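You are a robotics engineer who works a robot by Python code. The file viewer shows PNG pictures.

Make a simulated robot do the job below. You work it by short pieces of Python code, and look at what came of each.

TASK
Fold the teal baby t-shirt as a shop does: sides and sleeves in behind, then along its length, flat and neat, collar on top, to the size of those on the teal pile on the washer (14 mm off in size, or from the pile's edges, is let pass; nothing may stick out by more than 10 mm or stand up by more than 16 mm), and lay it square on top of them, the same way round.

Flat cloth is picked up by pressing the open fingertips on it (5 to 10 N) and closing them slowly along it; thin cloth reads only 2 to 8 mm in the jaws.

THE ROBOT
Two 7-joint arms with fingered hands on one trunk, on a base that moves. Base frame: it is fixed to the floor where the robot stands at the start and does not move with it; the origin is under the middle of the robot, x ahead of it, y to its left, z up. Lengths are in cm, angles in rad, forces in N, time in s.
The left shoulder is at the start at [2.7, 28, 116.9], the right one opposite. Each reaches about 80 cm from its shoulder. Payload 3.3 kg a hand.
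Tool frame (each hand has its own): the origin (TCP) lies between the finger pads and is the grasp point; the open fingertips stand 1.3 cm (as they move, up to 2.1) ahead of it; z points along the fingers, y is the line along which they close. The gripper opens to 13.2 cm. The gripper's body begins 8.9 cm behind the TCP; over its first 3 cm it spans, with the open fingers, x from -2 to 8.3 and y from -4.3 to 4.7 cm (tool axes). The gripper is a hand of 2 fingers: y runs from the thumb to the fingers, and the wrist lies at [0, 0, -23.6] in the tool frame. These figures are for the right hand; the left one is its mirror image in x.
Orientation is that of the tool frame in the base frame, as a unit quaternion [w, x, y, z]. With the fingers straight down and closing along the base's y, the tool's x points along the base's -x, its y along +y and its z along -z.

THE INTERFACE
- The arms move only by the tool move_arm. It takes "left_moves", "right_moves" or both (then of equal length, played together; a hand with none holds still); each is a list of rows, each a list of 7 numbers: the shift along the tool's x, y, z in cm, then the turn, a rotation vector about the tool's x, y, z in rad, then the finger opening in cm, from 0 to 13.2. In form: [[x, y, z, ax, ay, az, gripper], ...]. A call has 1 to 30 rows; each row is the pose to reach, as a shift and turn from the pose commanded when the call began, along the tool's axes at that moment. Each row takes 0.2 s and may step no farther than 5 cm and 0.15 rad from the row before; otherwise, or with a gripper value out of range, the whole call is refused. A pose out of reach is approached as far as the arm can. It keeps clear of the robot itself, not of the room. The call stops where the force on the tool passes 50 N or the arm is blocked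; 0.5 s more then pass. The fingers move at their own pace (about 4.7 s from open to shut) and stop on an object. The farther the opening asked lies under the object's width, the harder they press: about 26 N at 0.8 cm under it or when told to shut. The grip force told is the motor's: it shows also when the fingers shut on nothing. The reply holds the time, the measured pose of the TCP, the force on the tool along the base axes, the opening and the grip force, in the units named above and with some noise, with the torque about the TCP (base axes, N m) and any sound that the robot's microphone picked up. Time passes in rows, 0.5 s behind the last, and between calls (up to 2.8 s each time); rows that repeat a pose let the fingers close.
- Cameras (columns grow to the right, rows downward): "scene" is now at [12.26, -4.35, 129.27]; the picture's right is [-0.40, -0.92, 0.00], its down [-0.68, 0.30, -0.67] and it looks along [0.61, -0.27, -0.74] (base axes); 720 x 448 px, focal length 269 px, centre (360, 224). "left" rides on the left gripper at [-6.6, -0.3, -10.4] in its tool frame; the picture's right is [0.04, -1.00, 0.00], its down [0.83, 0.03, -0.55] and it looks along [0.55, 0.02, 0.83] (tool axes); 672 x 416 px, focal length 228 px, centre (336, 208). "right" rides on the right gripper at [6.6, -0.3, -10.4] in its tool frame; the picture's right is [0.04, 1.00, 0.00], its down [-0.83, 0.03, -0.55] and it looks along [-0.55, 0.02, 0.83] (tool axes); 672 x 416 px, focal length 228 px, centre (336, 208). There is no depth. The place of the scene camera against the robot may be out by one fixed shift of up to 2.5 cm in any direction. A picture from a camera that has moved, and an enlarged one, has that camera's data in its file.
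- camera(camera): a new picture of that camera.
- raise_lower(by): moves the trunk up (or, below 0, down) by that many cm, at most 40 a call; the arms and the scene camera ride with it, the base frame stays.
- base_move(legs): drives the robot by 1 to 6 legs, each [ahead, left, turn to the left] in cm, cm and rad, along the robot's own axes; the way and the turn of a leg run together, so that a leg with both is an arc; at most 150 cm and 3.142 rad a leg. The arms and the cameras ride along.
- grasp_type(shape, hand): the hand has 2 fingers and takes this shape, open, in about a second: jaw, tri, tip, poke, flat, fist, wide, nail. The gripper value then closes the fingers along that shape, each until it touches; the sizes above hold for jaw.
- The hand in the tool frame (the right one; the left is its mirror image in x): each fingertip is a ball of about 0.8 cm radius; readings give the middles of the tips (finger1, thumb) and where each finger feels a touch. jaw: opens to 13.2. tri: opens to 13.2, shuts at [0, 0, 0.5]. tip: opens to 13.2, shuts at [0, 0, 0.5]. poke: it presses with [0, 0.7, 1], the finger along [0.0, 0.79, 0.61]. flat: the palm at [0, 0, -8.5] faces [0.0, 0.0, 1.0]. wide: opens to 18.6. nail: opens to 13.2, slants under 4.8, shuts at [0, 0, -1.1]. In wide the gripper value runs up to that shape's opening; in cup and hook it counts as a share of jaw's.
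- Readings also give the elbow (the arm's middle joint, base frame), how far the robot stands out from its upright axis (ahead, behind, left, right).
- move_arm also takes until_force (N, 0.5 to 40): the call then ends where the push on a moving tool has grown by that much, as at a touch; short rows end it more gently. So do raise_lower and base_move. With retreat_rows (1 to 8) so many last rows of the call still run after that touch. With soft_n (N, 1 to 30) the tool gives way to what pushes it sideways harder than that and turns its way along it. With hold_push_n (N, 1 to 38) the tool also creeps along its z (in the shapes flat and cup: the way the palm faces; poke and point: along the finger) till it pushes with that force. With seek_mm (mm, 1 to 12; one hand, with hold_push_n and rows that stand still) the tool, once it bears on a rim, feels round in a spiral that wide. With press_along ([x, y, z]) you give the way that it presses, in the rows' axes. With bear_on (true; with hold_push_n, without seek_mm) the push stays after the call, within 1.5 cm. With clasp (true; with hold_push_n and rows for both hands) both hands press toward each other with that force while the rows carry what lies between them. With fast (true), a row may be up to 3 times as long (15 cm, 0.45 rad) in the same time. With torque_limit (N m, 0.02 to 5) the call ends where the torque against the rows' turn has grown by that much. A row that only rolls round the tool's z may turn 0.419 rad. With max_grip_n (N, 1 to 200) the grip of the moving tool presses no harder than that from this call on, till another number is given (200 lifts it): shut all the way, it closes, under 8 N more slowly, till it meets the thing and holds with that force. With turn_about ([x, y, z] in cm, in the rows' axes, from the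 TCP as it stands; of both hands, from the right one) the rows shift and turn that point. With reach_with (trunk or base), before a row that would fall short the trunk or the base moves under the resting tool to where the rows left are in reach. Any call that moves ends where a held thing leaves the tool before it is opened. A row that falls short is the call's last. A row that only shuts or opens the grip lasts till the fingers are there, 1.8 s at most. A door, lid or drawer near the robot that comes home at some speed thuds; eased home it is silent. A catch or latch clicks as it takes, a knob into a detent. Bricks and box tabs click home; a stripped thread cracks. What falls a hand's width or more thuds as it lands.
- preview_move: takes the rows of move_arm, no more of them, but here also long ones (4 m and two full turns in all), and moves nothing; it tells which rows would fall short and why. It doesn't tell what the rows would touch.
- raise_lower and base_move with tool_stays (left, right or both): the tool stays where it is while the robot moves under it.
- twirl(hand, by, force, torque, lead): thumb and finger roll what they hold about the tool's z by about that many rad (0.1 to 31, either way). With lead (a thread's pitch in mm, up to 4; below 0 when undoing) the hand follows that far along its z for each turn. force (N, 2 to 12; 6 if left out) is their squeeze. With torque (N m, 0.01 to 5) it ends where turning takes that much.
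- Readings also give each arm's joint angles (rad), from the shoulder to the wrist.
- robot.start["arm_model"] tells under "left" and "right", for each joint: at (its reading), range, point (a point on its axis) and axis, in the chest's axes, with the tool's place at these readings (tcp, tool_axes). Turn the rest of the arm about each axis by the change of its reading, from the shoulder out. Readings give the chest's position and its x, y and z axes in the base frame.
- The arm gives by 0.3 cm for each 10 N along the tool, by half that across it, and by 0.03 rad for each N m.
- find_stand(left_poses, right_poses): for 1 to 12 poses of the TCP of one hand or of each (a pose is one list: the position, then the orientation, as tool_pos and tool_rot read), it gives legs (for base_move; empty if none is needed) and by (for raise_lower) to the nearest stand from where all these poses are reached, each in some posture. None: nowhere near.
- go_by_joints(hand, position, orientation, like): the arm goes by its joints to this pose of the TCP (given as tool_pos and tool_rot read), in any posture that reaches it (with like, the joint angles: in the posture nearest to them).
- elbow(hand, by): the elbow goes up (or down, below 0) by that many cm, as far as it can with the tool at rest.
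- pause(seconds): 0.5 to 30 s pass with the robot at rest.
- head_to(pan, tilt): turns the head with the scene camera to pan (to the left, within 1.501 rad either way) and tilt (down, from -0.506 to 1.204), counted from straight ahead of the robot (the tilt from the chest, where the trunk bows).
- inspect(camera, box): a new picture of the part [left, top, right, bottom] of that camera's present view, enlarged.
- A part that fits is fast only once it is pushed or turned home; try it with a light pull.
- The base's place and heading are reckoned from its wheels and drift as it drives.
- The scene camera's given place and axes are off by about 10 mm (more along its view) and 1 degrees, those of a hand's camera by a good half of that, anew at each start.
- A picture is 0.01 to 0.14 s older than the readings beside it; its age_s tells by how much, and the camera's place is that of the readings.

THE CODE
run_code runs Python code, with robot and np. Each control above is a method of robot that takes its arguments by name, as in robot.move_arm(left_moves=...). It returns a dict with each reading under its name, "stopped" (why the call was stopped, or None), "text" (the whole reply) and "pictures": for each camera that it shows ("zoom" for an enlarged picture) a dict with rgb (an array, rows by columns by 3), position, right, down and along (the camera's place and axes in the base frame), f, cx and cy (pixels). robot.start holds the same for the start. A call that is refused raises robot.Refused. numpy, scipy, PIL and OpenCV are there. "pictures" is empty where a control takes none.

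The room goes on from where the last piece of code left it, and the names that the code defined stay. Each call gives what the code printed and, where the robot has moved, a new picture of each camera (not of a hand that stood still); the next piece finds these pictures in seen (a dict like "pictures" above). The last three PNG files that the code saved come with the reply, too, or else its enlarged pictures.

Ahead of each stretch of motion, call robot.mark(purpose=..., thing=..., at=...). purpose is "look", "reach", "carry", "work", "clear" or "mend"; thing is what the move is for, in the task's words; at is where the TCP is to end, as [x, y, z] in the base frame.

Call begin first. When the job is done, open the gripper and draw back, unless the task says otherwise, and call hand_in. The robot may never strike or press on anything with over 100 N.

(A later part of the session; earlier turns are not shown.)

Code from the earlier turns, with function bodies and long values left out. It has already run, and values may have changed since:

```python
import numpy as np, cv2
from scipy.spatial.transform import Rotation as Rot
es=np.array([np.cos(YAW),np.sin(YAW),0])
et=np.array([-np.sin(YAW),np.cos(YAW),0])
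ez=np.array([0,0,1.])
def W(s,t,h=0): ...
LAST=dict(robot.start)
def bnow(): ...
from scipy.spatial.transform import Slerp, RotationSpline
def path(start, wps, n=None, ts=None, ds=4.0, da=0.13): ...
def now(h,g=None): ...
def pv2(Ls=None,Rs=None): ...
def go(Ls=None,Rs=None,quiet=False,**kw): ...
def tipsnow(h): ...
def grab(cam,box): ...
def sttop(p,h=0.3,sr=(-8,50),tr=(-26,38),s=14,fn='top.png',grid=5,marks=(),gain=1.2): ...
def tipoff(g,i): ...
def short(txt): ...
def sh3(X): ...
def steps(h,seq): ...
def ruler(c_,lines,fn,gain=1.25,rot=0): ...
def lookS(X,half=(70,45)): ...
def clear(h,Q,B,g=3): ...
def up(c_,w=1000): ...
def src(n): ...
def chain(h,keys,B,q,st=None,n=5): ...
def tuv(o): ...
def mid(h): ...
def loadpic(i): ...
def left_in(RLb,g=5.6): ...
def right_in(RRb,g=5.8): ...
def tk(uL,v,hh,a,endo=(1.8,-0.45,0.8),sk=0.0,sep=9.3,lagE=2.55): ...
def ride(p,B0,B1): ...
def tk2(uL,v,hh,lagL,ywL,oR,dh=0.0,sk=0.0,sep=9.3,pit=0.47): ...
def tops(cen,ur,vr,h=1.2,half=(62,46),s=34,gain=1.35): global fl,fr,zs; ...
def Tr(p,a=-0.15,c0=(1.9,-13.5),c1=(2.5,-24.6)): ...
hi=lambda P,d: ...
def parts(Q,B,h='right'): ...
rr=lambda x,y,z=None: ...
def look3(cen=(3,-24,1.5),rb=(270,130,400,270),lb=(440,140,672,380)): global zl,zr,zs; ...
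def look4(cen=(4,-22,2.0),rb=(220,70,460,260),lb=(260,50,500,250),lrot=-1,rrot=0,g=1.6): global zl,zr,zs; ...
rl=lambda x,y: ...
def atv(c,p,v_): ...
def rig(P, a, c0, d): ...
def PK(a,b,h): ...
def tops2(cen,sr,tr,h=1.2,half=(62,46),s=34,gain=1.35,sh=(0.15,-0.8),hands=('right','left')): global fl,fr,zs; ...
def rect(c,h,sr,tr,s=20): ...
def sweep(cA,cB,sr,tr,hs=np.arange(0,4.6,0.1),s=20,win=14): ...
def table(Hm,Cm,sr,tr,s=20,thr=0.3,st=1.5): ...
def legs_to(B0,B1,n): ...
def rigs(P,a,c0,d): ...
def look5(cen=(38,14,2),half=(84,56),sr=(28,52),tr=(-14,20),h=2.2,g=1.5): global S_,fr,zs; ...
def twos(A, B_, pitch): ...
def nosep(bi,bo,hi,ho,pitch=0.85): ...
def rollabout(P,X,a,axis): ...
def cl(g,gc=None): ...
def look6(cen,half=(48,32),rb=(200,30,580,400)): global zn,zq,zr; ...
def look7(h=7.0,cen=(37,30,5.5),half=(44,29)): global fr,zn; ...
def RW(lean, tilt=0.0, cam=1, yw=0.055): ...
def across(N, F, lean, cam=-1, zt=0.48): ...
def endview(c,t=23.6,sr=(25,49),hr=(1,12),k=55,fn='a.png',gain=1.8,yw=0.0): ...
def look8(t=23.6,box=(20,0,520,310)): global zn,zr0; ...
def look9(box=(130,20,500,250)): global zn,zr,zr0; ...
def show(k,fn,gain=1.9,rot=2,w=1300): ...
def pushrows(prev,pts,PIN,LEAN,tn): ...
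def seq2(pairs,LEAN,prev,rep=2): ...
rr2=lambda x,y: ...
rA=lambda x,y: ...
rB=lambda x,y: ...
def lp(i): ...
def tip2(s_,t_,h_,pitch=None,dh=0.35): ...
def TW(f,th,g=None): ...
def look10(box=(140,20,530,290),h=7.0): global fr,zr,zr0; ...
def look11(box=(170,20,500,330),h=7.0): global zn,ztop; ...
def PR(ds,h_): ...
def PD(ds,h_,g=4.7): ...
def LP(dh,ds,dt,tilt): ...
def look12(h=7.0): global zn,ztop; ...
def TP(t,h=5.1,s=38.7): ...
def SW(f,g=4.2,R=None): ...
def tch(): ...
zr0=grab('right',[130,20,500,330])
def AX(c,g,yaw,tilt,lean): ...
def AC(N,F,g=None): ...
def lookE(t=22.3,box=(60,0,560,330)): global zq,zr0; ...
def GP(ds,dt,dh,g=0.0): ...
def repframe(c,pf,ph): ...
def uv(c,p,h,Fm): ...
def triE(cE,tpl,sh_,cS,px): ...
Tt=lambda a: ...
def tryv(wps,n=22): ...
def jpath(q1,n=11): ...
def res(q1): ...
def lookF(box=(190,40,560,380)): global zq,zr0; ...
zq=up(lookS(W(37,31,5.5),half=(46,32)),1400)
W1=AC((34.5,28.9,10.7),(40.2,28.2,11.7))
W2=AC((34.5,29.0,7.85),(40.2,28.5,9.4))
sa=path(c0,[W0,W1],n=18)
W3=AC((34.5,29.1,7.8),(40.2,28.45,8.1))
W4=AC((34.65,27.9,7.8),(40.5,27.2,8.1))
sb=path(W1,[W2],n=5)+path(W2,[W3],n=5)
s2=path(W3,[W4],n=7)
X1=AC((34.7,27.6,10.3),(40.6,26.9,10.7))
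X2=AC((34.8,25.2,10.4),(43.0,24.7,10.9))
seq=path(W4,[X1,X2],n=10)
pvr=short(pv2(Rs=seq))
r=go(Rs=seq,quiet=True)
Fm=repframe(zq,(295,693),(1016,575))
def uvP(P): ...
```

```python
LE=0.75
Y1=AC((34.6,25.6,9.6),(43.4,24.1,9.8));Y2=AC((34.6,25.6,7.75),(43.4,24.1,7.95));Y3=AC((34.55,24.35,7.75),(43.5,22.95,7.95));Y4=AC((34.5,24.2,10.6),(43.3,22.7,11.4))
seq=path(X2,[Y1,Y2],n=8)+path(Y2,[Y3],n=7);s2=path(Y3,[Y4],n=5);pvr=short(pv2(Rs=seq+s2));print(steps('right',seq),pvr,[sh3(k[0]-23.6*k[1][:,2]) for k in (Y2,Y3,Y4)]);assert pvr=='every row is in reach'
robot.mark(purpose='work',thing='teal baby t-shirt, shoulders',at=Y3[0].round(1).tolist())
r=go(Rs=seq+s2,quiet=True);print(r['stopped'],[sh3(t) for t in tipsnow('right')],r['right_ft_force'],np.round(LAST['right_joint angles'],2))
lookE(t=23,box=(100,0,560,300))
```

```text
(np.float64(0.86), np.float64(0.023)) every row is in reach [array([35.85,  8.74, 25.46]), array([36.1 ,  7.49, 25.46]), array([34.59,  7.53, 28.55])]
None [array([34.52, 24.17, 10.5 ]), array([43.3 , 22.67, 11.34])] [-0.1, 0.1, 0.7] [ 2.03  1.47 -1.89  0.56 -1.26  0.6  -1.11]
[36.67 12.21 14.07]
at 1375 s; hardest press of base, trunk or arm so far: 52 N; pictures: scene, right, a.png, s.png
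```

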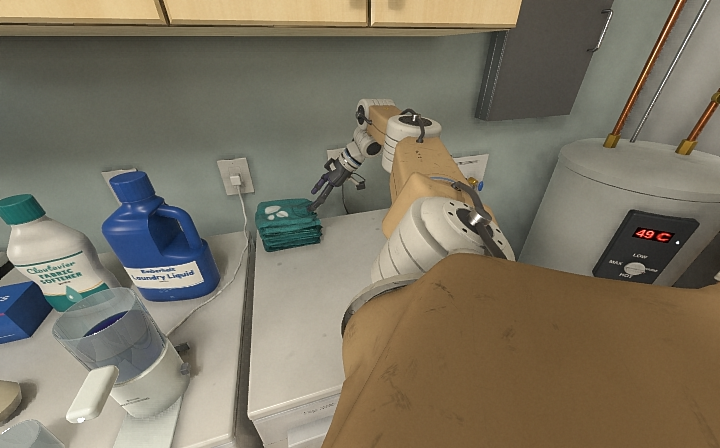

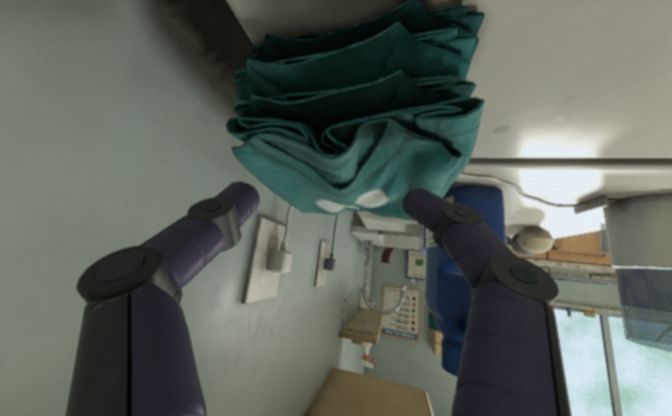

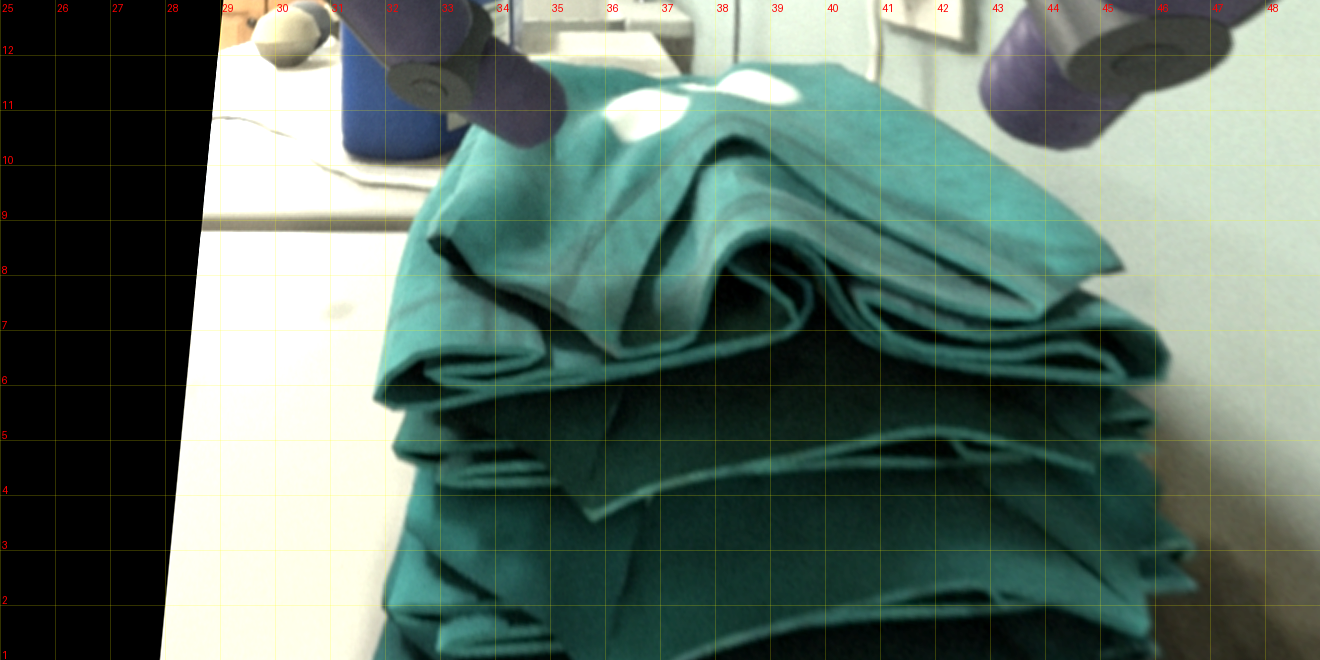

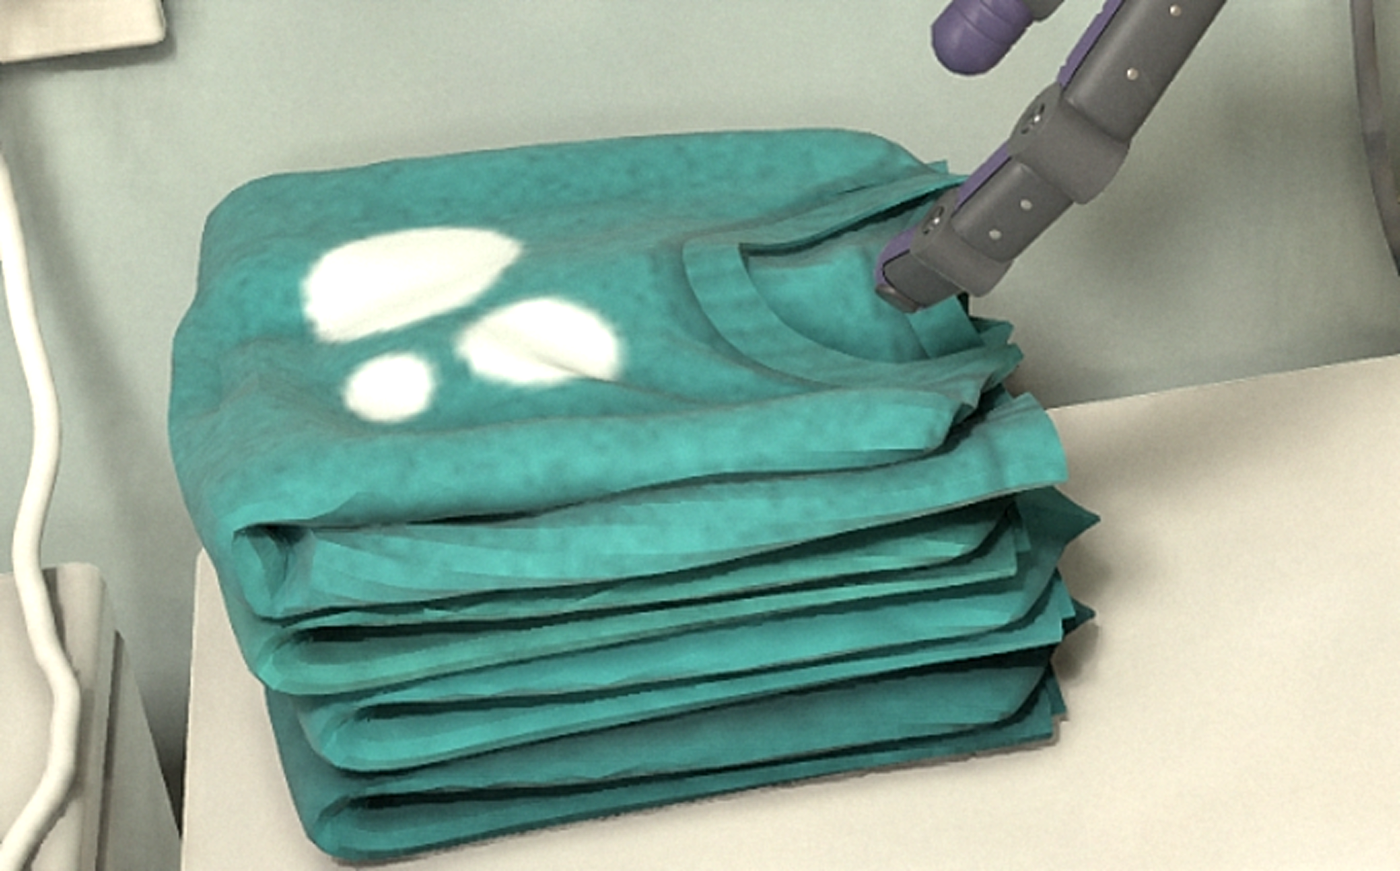

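```python
zq4=zq
Y1=AC((34.4,25.7,9.3),(43.4,24.2,9.45));Y2=AC((34.4,25.7,7.8),(43.4,24.2,7.95))
seq=path(Y4,[Y1,Y2],n=8)
robot.mark(purpose='work',thing='teal baby t-shirt, shoulders',at=(Y2[0]-1.2*et-0.4*ez).round(1).tolist())
r=go(Rs=seq,quiet=True);print(r['stopped'],[sh3(t) for t in tipsnow('right')],r['right_ft_force'])
r=go(Rs=[(Y2[0]-d*ez,Y2[1],Y2[2]) for d in (0.12,0.24,0.36,0.48,0.6,0.7)],quiet=True,until_force=3.5);print(r['stopped'],[sh3(t) for t in tipsnow('right')],r['right_ft_force'])
c1=now('right',Y2[2]);Y3=(c1[0]-1.4*et+0.1*es,c1[1],Y2[2])
r=go(Rs=path(c1,[Y3],n=7),quiet=True);print(r['stopped'],[sh3(t) for t in tipsnow('right')],r['right_ft_force'],np.round(LAST['right_joint angles'],2))
lookE(t=23,box=(80,0,600,320))
```

```text
None [array([34.45, 25.72,  7.79]), array([43.47, 24.19,  8.  ])] [-0.2, 0.4, 1.0]
stopped in row 6 (right hand): the force on the tool changed by as much as was asked; the commanded pose now lies on the row's line, as far along as the tool got [array([34.38, 25.69,  7.35]), array([43.38, 24.1 ,  7.54])] [0.6, 0.2, 3.7]
None [array([34.52, 24.31,  7.28]), array([43.56, 22.72,  7.54])] [-0.2, 1.0, 1.8] [ 1.79  1.37 -2.06  0.42 -1.03  0.96 -0.94]
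[37.06 12.24 10.59]
at 1381 s; hardest press of base, trunk or arm so far: 52 N; pictures: scene, right, a.png, s.png
```

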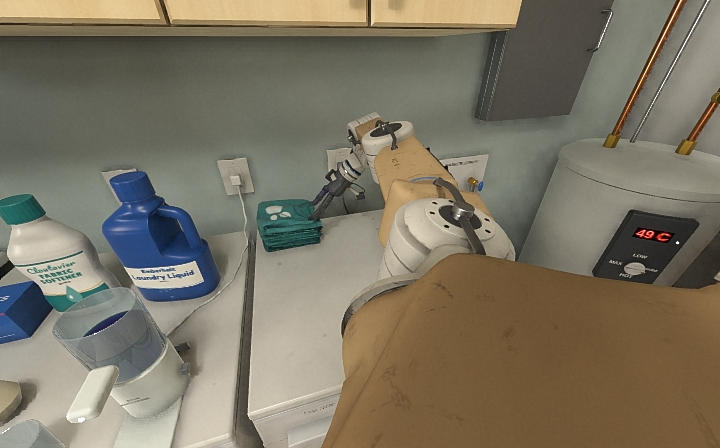

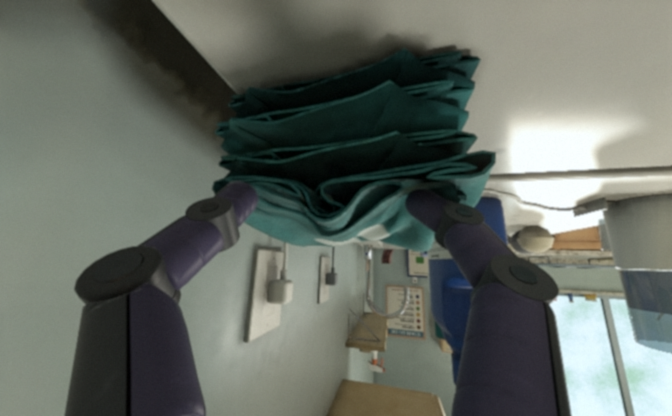

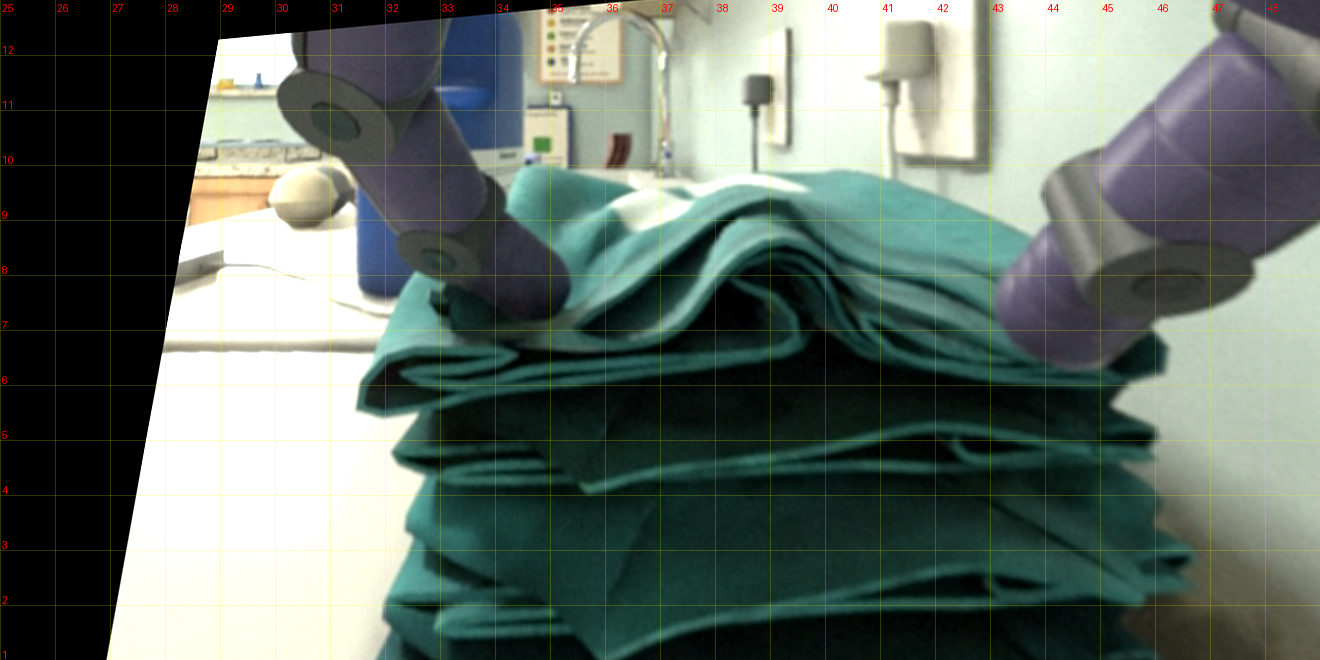

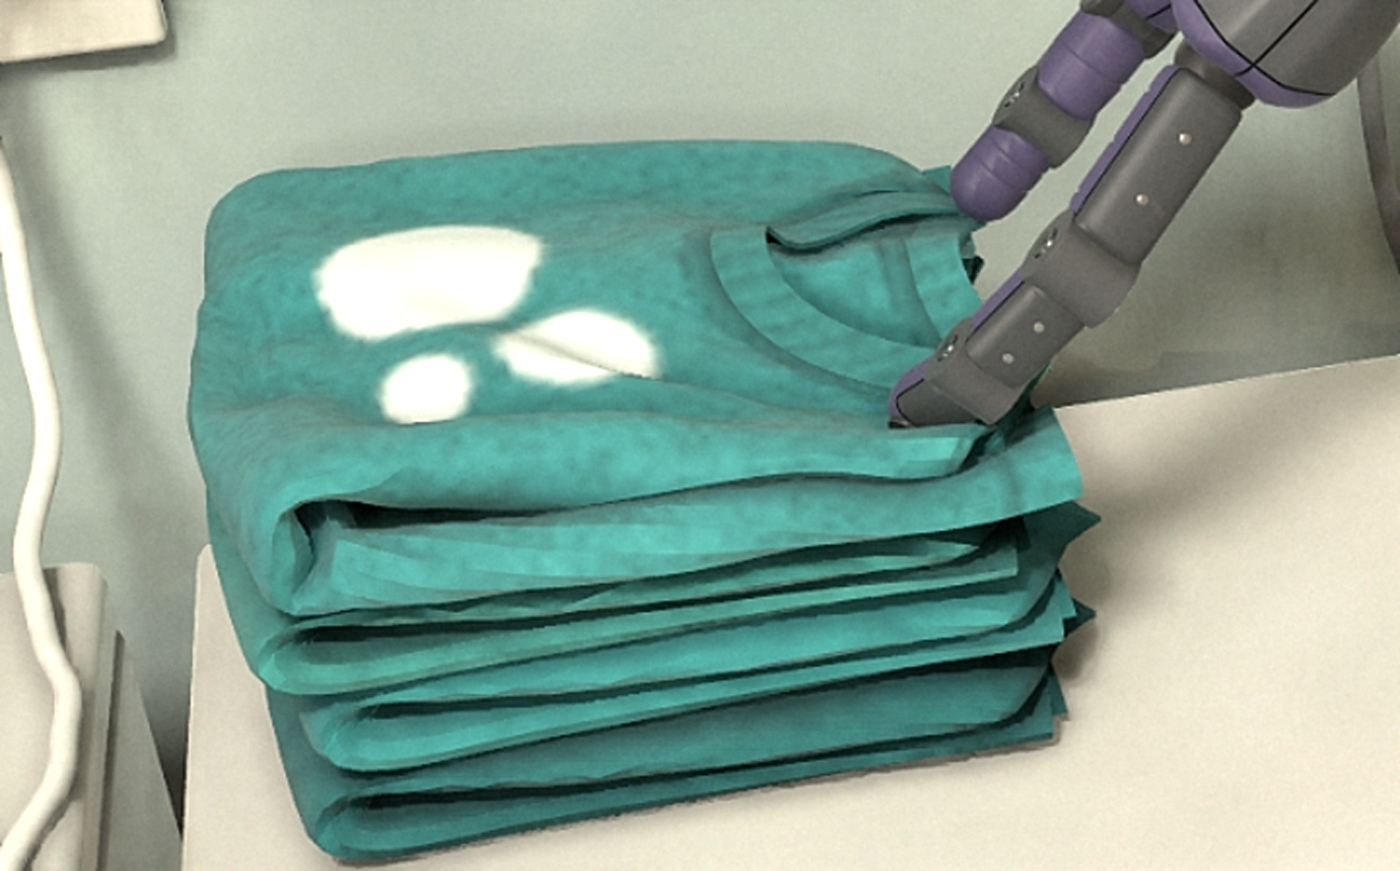

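```python
PITCH=0.9
c0=now('right',Y2[2]);Z1=(c0[0]+3.0*ez-0.3*es,Tt(0.06)@c0[1],Y2[2])
LA=TW((46.3,26.5,13.0),(46.3,38.5,13.0));LB=TW((28.8,25.0,13.0),(28.8,37.0,13.0))
Rh=Slerp([0,1],Rot.from_matrix([c0[1],LA[1]]))([0.12,0.5]).as_matrix()
V1=(W(38.0,24.3,14.3),Tt(0.28)@Rh[0],8.0);V2=(W(41,28.0,15.0),Tt(0.25)@Rh[1],9.3)
seq=path(c0,[Z1],n=3)+path(Z1,[V1,V2,LA],n=20);s2=path(LA,[LB],n=7)
pvr=short(pv2(Rs=seq+s2));print(steps('right',seq+s2),pvr,[sh3(k[0]-23.6*k[1][:,2]).round(1) for k in seq[::4]+[LA,LB]])
E,Q=chain('right',[Z1,V1,V2,LA,LB],bnow(),np.array(LAST['right_joint angles']),st=c0,n=8);print(E.max(),Q[7::8].round(2),Q[:,3].min())
print(min(sh3(k[0]+k[1]@tipoff(k[2],j))[2] for k in seq[3:] for j in (0,1)))
assert pvr=='every row is in reach' and Q[:,3].min()>0.38
robot.mark(purpose='look',thing='teal baby t-shirt, far edge',at=LA[0].round(1).tolist())
r=go(Rs=seq,quiet=True);print(r['stopped'],[sh3(t) for t in tipsnow('right')],np.round(LAST['right_joint angles'],2))
cF=grab('right',[170,130,520,416]);print(sh3(cF['position']));sttop(cF,h=6.5,sr=(38,50),tr=(19,43),s=55,fn='a.png',grid=1,gain=1.8)
zq=up(lookS(W(37,29,5.5),half=(46,32)),1400);ruler(zq,[],'s.png',1.6)
```

```text
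(np.float64(2.51), np.float64(0.108)) every row is in reach [array([35.6,  7.4, 26. ]), array([32.2,  9.1, 30.7]), array([30.2, 13.9, 33.6]), array([30.3, 20.4, 35.1]), array([30.7, 25.9, 35. ]), array([31.2, 30.5, 33.3]), array([31.3, 32.5, 31.9]), array([13.8, 31. , 31.9])]
2.989766200906244 [[ 1.94  1.44 -1.91  0.51 -1.22  0.7  -1.1 ]
 [ 2.09  1.7  -1.67  1.16 -1.24  0.12 -1.13]
 [ 2.04  1.37 -1.72  1.03 -1.32 -0.22 -1.6 ]
 [ 1.9   0.96 -2.02  0.62 -1.11 -0.21 -2.37]
 [ 2.42  1.13 -2.49  1.79 -1.39 -0.37 -1.48]] 0.4274753129073182
10.88
None [array([46.38, 26.52, 12.98]), array([46.31, 38.39, 12.96])] [ 1.89  0.96 -1.92  0.61 -1.14 -0.28 -2.41]
[44.8  32.62 24.86]
at 1387 s; hardest press of base, trunk or arm so far: 52 N; pictures: scene, right, a.png, s.png
```

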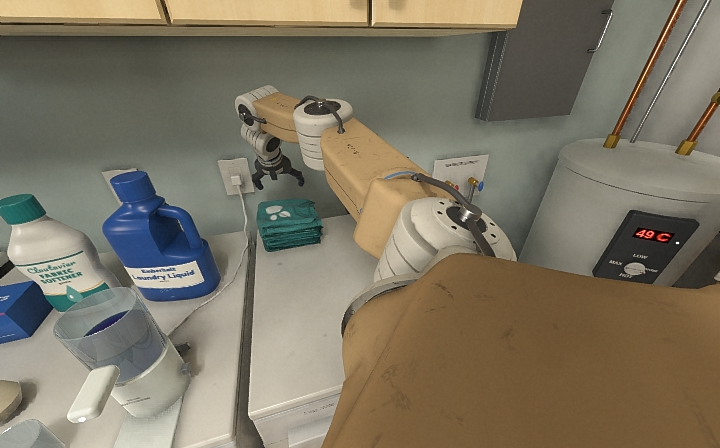

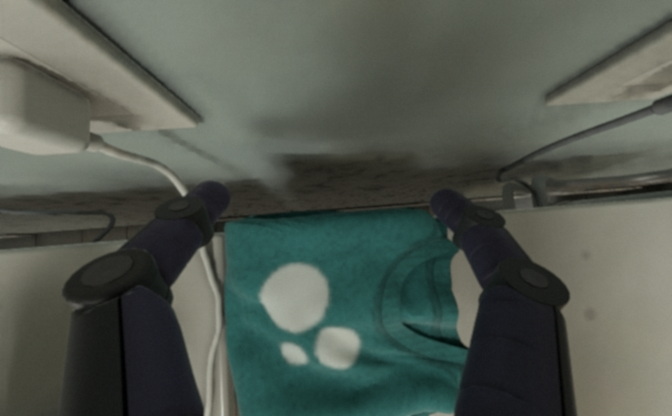

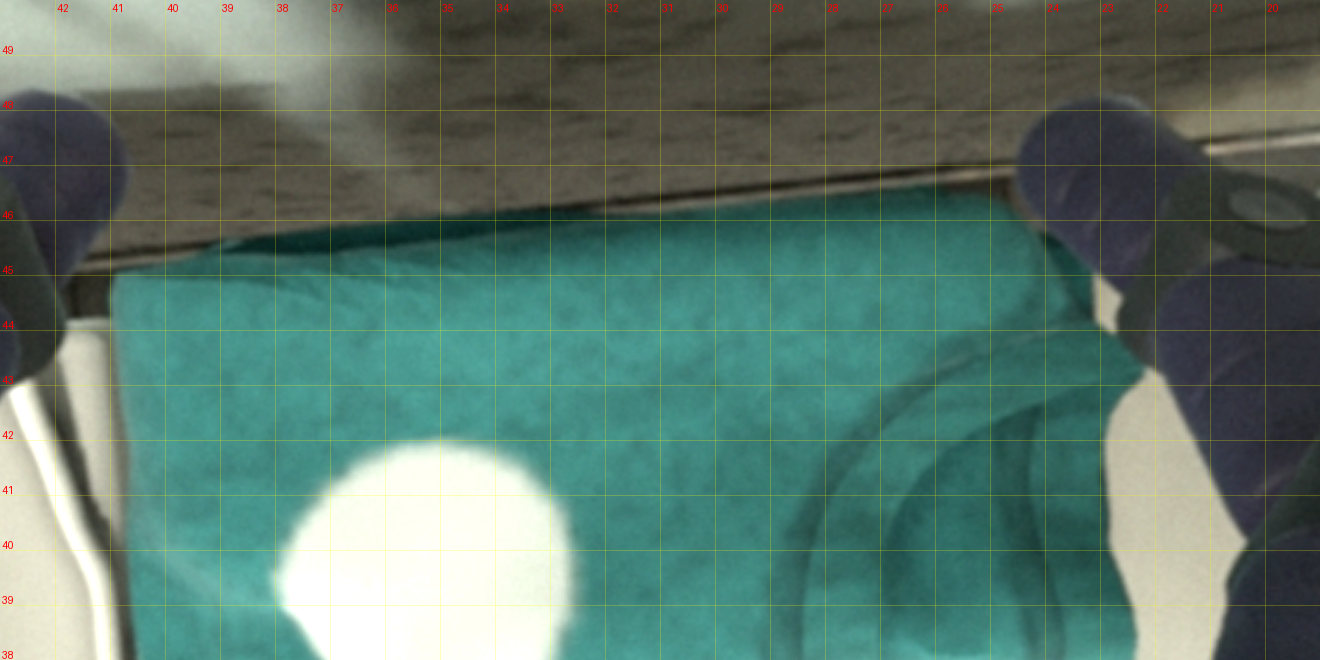

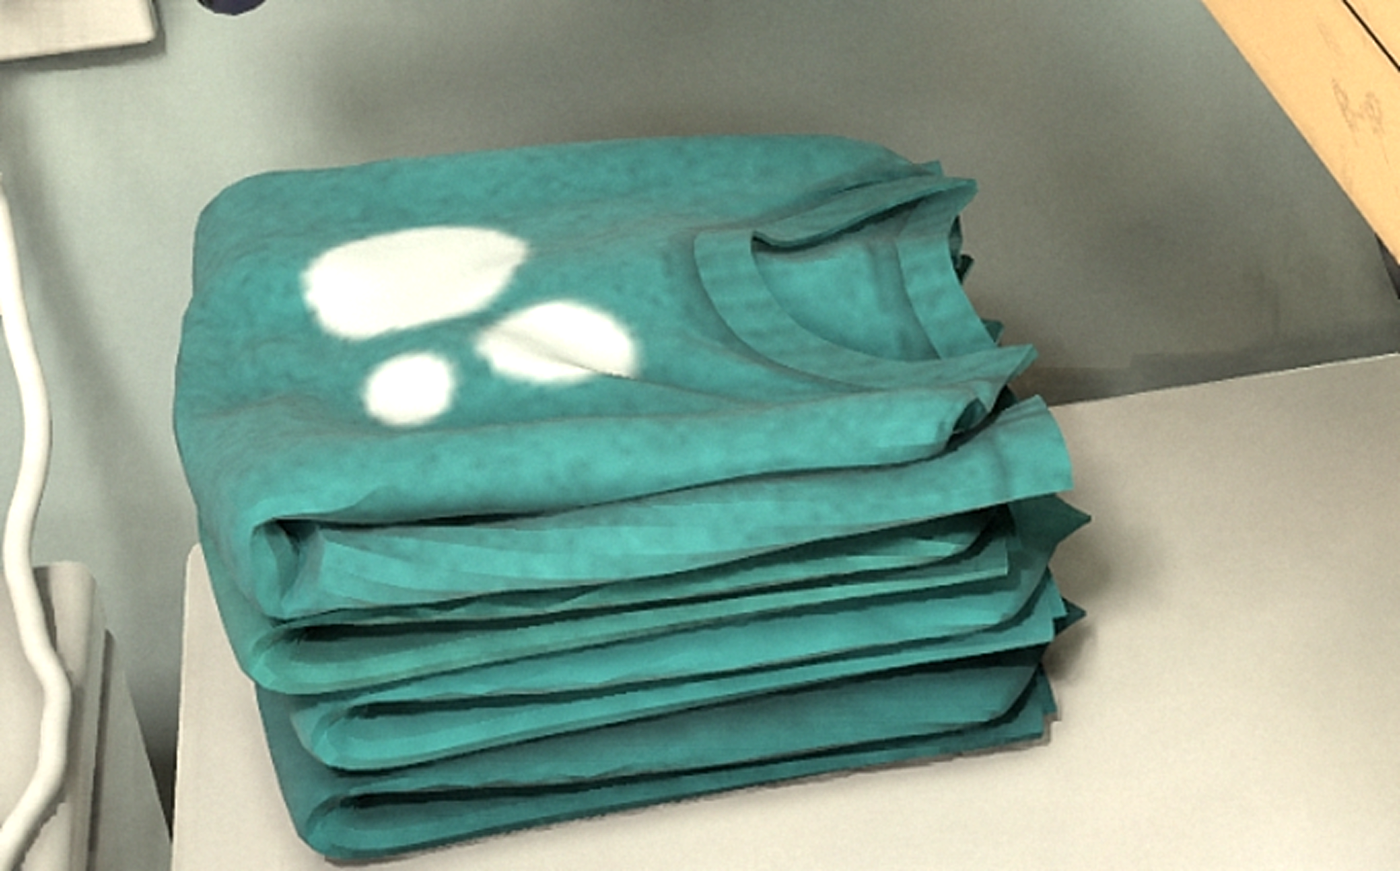

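```python
LB=TW((29.5,25.0,13.0),(29.5,37.0,13.0));LM=TW((38,25.8,13.0),(38,37.8,13.0))
robot.mark(purpose='look',thing='teal baby t-shirt, near edge',at=LB[0].round(1).tolist())
r=go(Rs=path(LA,[LM],n=4),quiet=True);cM=grab('right',[170,60,520,416]);print(sh3(cM['position']))
r=go(Rs=path(LM,[LB],n=4),quiet=True);print(r['stopped'],[sh3(t) for t in tipsnow('right')],np.round(LAST['right_joint angles'],2))
cN=grab('right',[170,0,520,260]);print(sh3(cN['position']));sttop(cN,h=6.7,sr=(27,39),tr=(19,43),s=55,fn='a.png',grid=1,gain=1.6)
sttop(cM,h=7,sr=(26,50),tr=(17,44),s=36,fn='b.png',grid=2,gain=1.7)
```

```text
[36.43 31.96 24.86]
None [array([29.61, 24.98, 12.92]), array([29.52, 36.85, 12.96])] [ 2.48  1.12 -2.5   1.83 -1.47 -0.36 -1.43]
[28.13 31.02 24.84]
at 1391 s; hardest press of base, trunk or arm so far: 52 N; pictures: scene, right, a.png, b.png
```

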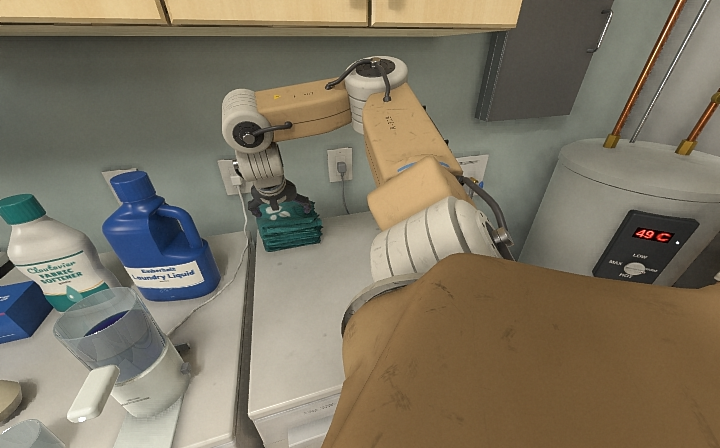

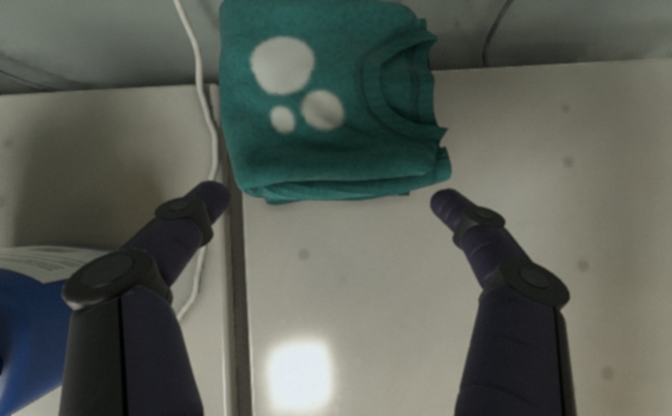

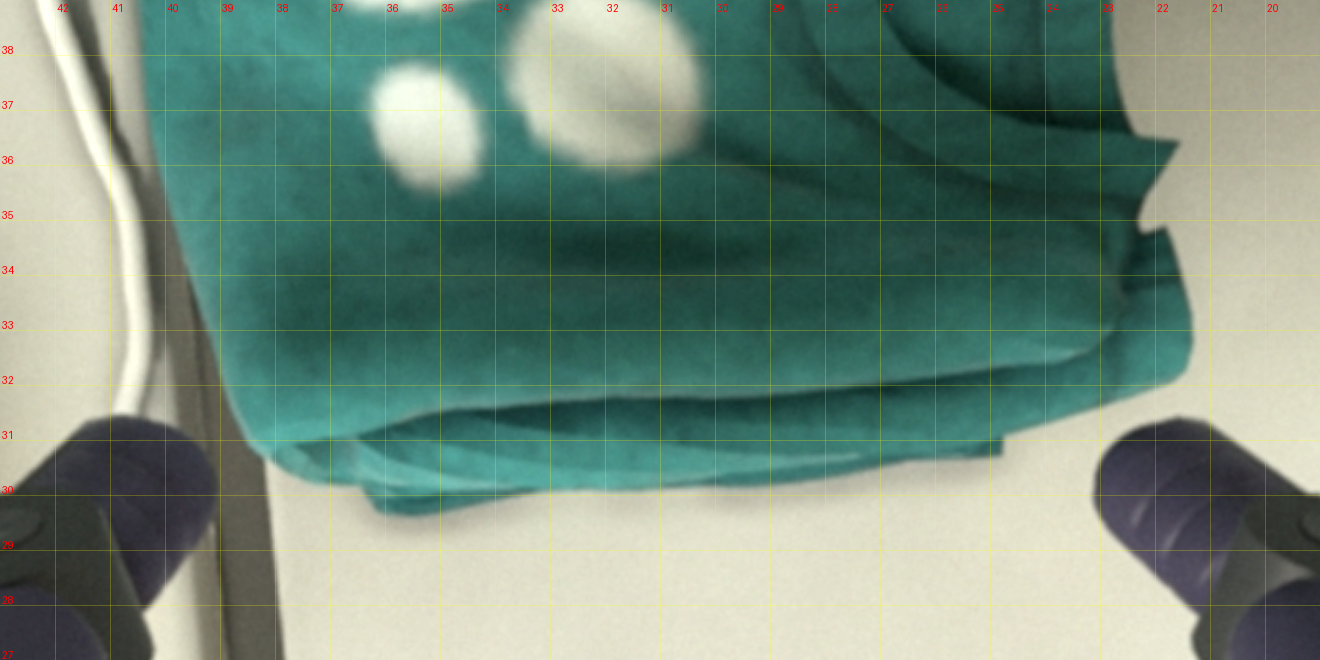

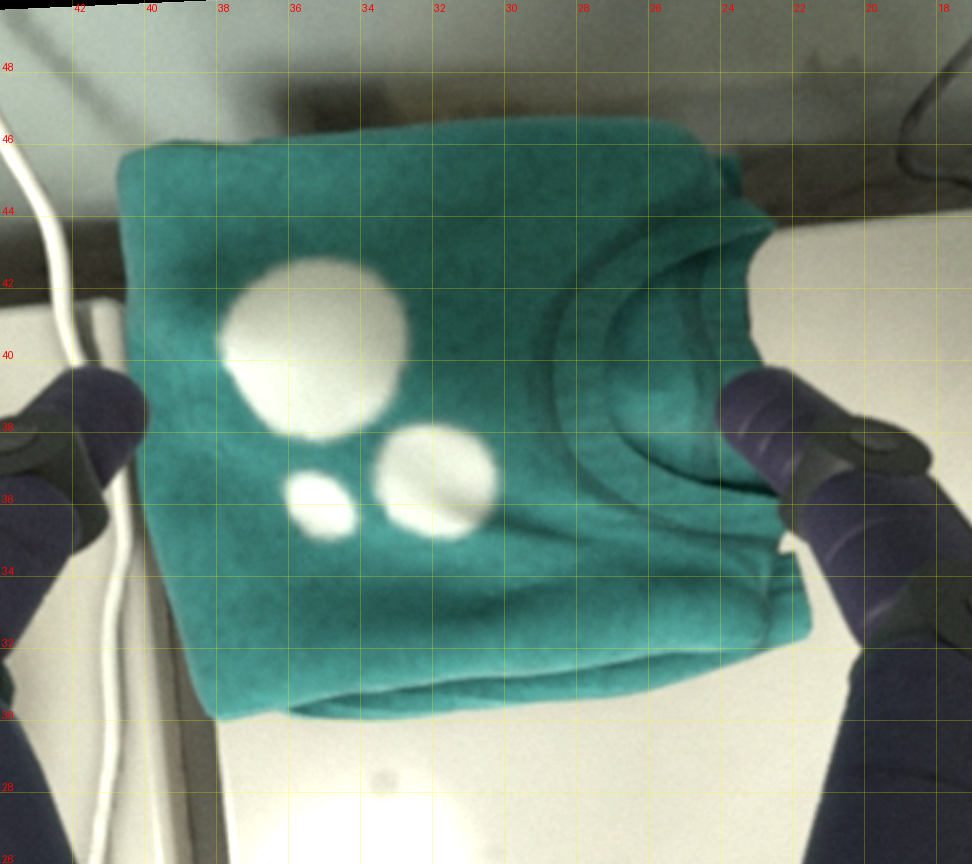

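```python
sr,tr=(29,47.5),(20,41.5)
Hm,Cm=sweep(cM,cN,sr,tr,hs=np.arange(6,10.6,0.1),s=20,win=14);table(Hm,Cm,sr,tr,thr=0.35,st=1.3)
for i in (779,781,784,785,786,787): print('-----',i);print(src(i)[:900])
```

```text
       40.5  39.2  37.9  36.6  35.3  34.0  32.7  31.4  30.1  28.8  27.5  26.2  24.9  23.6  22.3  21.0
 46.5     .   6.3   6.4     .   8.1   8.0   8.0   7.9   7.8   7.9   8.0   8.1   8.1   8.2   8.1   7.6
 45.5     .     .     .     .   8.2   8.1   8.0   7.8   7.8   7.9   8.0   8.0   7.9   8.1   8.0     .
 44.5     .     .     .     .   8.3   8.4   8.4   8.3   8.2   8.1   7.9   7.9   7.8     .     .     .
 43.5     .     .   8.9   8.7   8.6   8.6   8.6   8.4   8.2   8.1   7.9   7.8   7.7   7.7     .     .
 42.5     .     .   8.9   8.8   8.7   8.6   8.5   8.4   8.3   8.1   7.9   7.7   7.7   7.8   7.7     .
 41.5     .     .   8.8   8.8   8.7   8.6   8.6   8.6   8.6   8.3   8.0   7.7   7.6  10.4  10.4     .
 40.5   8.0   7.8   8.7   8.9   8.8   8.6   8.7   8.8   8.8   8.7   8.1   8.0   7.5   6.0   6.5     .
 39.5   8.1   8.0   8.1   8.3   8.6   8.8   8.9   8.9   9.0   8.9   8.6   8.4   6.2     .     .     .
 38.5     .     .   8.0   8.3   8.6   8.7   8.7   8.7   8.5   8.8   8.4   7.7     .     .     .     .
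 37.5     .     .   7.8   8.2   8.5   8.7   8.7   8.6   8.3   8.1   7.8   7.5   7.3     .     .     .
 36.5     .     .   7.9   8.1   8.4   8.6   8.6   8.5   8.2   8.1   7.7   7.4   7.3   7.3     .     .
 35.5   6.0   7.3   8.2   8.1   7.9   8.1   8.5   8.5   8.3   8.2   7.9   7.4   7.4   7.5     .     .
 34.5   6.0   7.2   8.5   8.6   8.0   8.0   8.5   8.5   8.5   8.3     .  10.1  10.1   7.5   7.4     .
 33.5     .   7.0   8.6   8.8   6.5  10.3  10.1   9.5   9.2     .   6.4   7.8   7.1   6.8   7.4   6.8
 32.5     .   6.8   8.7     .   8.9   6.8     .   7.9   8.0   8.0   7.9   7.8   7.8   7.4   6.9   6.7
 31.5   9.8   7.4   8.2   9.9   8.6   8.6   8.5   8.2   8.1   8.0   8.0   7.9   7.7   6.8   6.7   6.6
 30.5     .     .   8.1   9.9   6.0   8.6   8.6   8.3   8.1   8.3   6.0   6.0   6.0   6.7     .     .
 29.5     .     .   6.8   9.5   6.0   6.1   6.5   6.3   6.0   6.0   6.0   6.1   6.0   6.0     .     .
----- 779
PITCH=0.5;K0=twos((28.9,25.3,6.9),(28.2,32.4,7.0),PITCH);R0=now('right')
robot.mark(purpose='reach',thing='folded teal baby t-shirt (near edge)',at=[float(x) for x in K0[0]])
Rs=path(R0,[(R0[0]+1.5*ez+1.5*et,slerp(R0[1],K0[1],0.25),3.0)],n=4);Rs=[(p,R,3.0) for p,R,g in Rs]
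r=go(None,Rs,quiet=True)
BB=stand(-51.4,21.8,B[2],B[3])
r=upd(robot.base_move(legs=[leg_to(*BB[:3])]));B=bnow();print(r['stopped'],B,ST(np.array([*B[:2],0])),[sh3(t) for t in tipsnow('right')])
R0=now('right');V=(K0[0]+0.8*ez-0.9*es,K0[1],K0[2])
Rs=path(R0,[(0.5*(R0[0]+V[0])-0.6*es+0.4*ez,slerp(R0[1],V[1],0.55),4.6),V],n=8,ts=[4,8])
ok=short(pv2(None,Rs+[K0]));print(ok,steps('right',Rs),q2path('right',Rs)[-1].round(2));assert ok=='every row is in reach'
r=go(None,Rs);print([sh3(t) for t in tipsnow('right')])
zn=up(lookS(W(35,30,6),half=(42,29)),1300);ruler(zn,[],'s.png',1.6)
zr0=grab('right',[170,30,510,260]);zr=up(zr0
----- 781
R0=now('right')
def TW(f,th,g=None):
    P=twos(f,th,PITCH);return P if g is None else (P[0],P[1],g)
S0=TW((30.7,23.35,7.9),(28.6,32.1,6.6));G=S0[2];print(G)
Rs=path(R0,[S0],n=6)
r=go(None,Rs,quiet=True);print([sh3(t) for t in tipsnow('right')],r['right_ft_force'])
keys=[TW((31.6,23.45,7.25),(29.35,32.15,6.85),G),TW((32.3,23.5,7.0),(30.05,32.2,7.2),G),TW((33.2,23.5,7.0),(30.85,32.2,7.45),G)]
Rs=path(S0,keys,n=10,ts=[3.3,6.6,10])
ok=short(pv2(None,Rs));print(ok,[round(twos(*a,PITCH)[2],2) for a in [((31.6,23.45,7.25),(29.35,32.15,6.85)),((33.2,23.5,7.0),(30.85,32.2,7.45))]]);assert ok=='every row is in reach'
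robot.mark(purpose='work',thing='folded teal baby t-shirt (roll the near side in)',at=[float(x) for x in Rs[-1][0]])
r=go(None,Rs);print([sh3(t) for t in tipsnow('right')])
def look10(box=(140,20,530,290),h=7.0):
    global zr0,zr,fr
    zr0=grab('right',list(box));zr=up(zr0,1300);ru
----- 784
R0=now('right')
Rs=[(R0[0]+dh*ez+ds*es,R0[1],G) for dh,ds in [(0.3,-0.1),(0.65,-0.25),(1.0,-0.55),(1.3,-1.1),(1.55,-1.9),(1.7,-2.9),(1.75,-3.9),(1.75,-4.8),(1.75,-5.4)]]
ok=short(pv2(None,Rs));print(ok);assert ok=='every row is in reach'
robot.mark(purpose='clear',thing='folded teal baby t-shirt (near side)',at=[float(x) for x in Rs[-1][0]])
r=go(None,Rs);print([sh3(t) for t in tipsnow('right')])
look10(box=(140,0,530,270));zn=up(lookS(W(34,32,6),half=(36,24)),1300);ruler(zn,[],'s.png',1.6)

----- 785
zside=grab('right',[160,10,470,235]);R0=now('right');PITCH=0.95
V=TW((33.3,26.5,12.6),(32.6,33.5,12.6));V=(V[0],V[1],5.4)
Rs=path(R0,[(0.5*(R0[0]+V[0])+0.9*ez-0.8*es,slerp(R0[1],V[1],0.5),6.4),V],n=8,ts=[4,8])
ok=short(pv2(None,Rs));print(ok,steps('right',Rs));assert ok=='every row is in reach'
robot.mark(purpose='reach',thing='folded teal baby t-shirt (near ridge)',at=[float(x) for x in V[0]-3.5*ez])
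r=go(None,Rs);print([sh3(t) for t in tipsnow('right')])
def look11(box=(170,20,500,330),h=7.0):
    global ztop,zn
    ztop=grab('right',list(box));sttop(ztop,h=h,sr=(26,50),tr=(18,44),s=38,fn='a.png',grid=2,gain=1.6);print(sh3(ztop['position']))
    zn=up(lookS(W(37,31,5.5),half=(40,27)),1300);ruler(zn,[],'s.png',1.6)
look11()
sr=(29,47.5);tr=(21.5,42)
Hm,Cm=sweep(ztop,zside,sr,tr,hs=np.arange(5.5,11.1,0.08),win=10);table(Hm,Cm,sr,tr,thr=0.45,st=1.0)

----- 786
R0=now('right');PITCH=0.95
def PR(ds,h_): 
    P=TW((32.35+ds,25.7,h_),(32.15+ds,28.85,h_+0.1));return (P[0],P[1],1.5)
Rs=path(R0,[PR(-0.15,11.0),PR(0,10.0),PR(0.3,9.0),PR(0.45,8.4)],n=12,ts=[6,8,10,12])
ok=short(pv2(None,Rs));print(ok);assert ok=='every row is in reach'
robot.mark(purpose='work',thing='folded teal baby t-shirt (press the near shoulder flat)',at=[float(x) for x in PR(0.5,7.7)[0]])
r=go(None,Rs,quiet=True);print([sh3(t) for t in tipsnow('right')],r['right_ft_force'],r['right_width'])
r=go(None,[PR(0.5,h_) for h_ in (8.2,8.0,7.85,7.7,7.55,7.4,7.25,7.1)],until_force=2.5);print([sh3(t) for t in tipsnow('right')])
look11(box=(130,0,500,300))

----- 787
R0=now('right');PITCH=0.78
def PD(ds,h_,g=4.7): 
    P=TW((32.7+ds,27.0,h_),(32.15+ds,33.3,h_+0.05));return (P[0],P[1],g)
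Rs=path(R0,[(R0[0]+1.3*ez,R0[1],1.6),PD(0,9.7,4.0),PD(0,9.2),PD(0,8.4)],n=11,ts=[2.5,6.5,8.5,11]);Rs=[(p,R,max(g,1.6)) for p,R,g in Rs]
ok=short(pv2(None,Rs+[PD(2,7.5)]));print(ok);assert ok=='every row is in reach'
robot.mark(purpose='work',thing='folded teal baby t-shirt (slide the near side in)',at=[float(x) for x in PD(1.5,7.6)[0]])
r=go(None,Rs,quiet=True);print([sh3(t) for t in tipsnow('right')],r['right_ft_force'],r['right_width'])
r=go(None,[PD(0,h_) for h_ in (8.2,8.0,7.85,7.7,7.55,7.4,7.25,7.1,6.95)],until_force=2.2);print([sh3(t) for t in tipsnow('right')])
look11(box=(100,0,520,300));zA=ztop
at 1391 s; hardest press of base, trunk or arm so far: 52 N; pictures: none, as the robot has not moved
```

```python
PITCH=0.9
def TK(ds,h_,g=3.6): 
    P=TW((29.35+ds,27.0,h_),(28.95+ds,32.2,h_));return (P[0],P[1],g)
c0=now('right',LB[2])
K0=TK(-0.6,9.0,5.0);ks=[TK(-0.2,6.7),TK(1.0,6.75),TK(2.0,7.05),TK(2.8,7.35)]
seq=path(c0,[K0,ks[0]],n=12);s2=path(ks[0],ks[1:],n=12)
print(steps('right',seq+s2),short(pv2(Rs=seq+s2)))
E,Q=chain('right',[K0]+ks,bnow(),np.array(LAST['right_joint angles']),st=c0,n=6);print(E.round(1),Q[5::6].round(2),[c.min().round(1) for c in clear('right',Q,bnow(),g=4)])
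```

```text
(np.float64(0.62), np.float64(0.01)) every row is in reach
[2.2 2.  1.7 1.4 1.2 0.9 0.6 0.2 0.  0.  0.  0.  0.  0.  0.  0.  0.  0.
 0.  0.  0.  0.  0.  0.  0.  0.  0.  0.  0.  0. ] [[ 2.4   1.27 -2.49  1.92 -1.39 -0.51 -1.52]
 [ 2.33  1.27 -2.49  1.92 -1.34 -0.56 -1.51]
 [ 2.33  1.28 -2.49  1.86 -1.31 -0.55 -1.58]
 [ 2.33  1.29 -2.48  1.82 -1.29 -0.54 -1.64]
 [ 2.34  1.29 -2.48  1.78 -1.27 -0.52 -1.68]] [np.float64(17.0), np.float64(12.1), np.float64(17.8)]
at 1391 s; hardest press of base, trunk or arm so far: 52 N; pictures: scene
```

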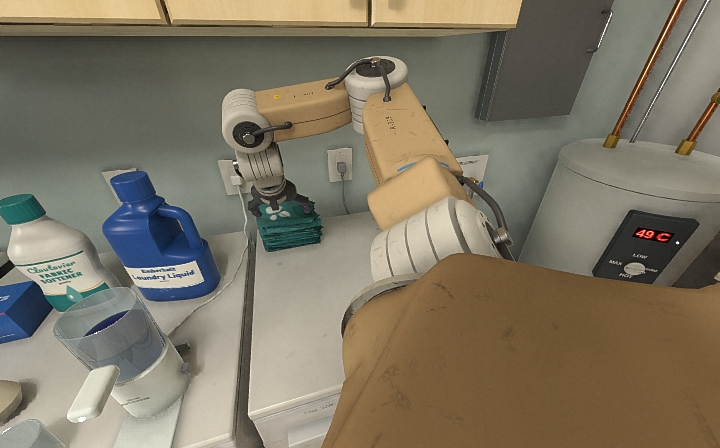

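```python
print(sh3(LAST['right_elbow']))
robot.mark(purpose='work',thing='teal baby t-shirt, near edge',at=ks[-1][0].round(1).tolist())
r=go(Rs=seq+s2,quiet=True,until_force=5);print(r['stopped'],[sh3(t) for t in tipsnow('right')],tch(),r['right_ft_force'])
def lookN(box=(120,0,560,270)):
    global cN2,zq
    cN2=grab('right',list(box));print(sh3(cN2['position']));sttop(cN2,h=6.7,sr=(27,39),tr=(19,43),s=55,fn='a.png',grid=1,gain=1.6)
    zq=up(lookS(W(37,29,5.5),half=(46,32)),1400);ruler(zq,[],'s.png',1.6)
lookN()
```

```text
[11.07 11.29 41.65]
None [array([32.13, 27.04,  7.37]), array([31.74, 32.14,  7.37])] None [-0.4, 0.2, 0.9]
[30.46 29.65 19.22]
at 1396 s; hardest press of base, trunk or arm so far: 52 N; pictures: scene, right, a.png, s.png
```

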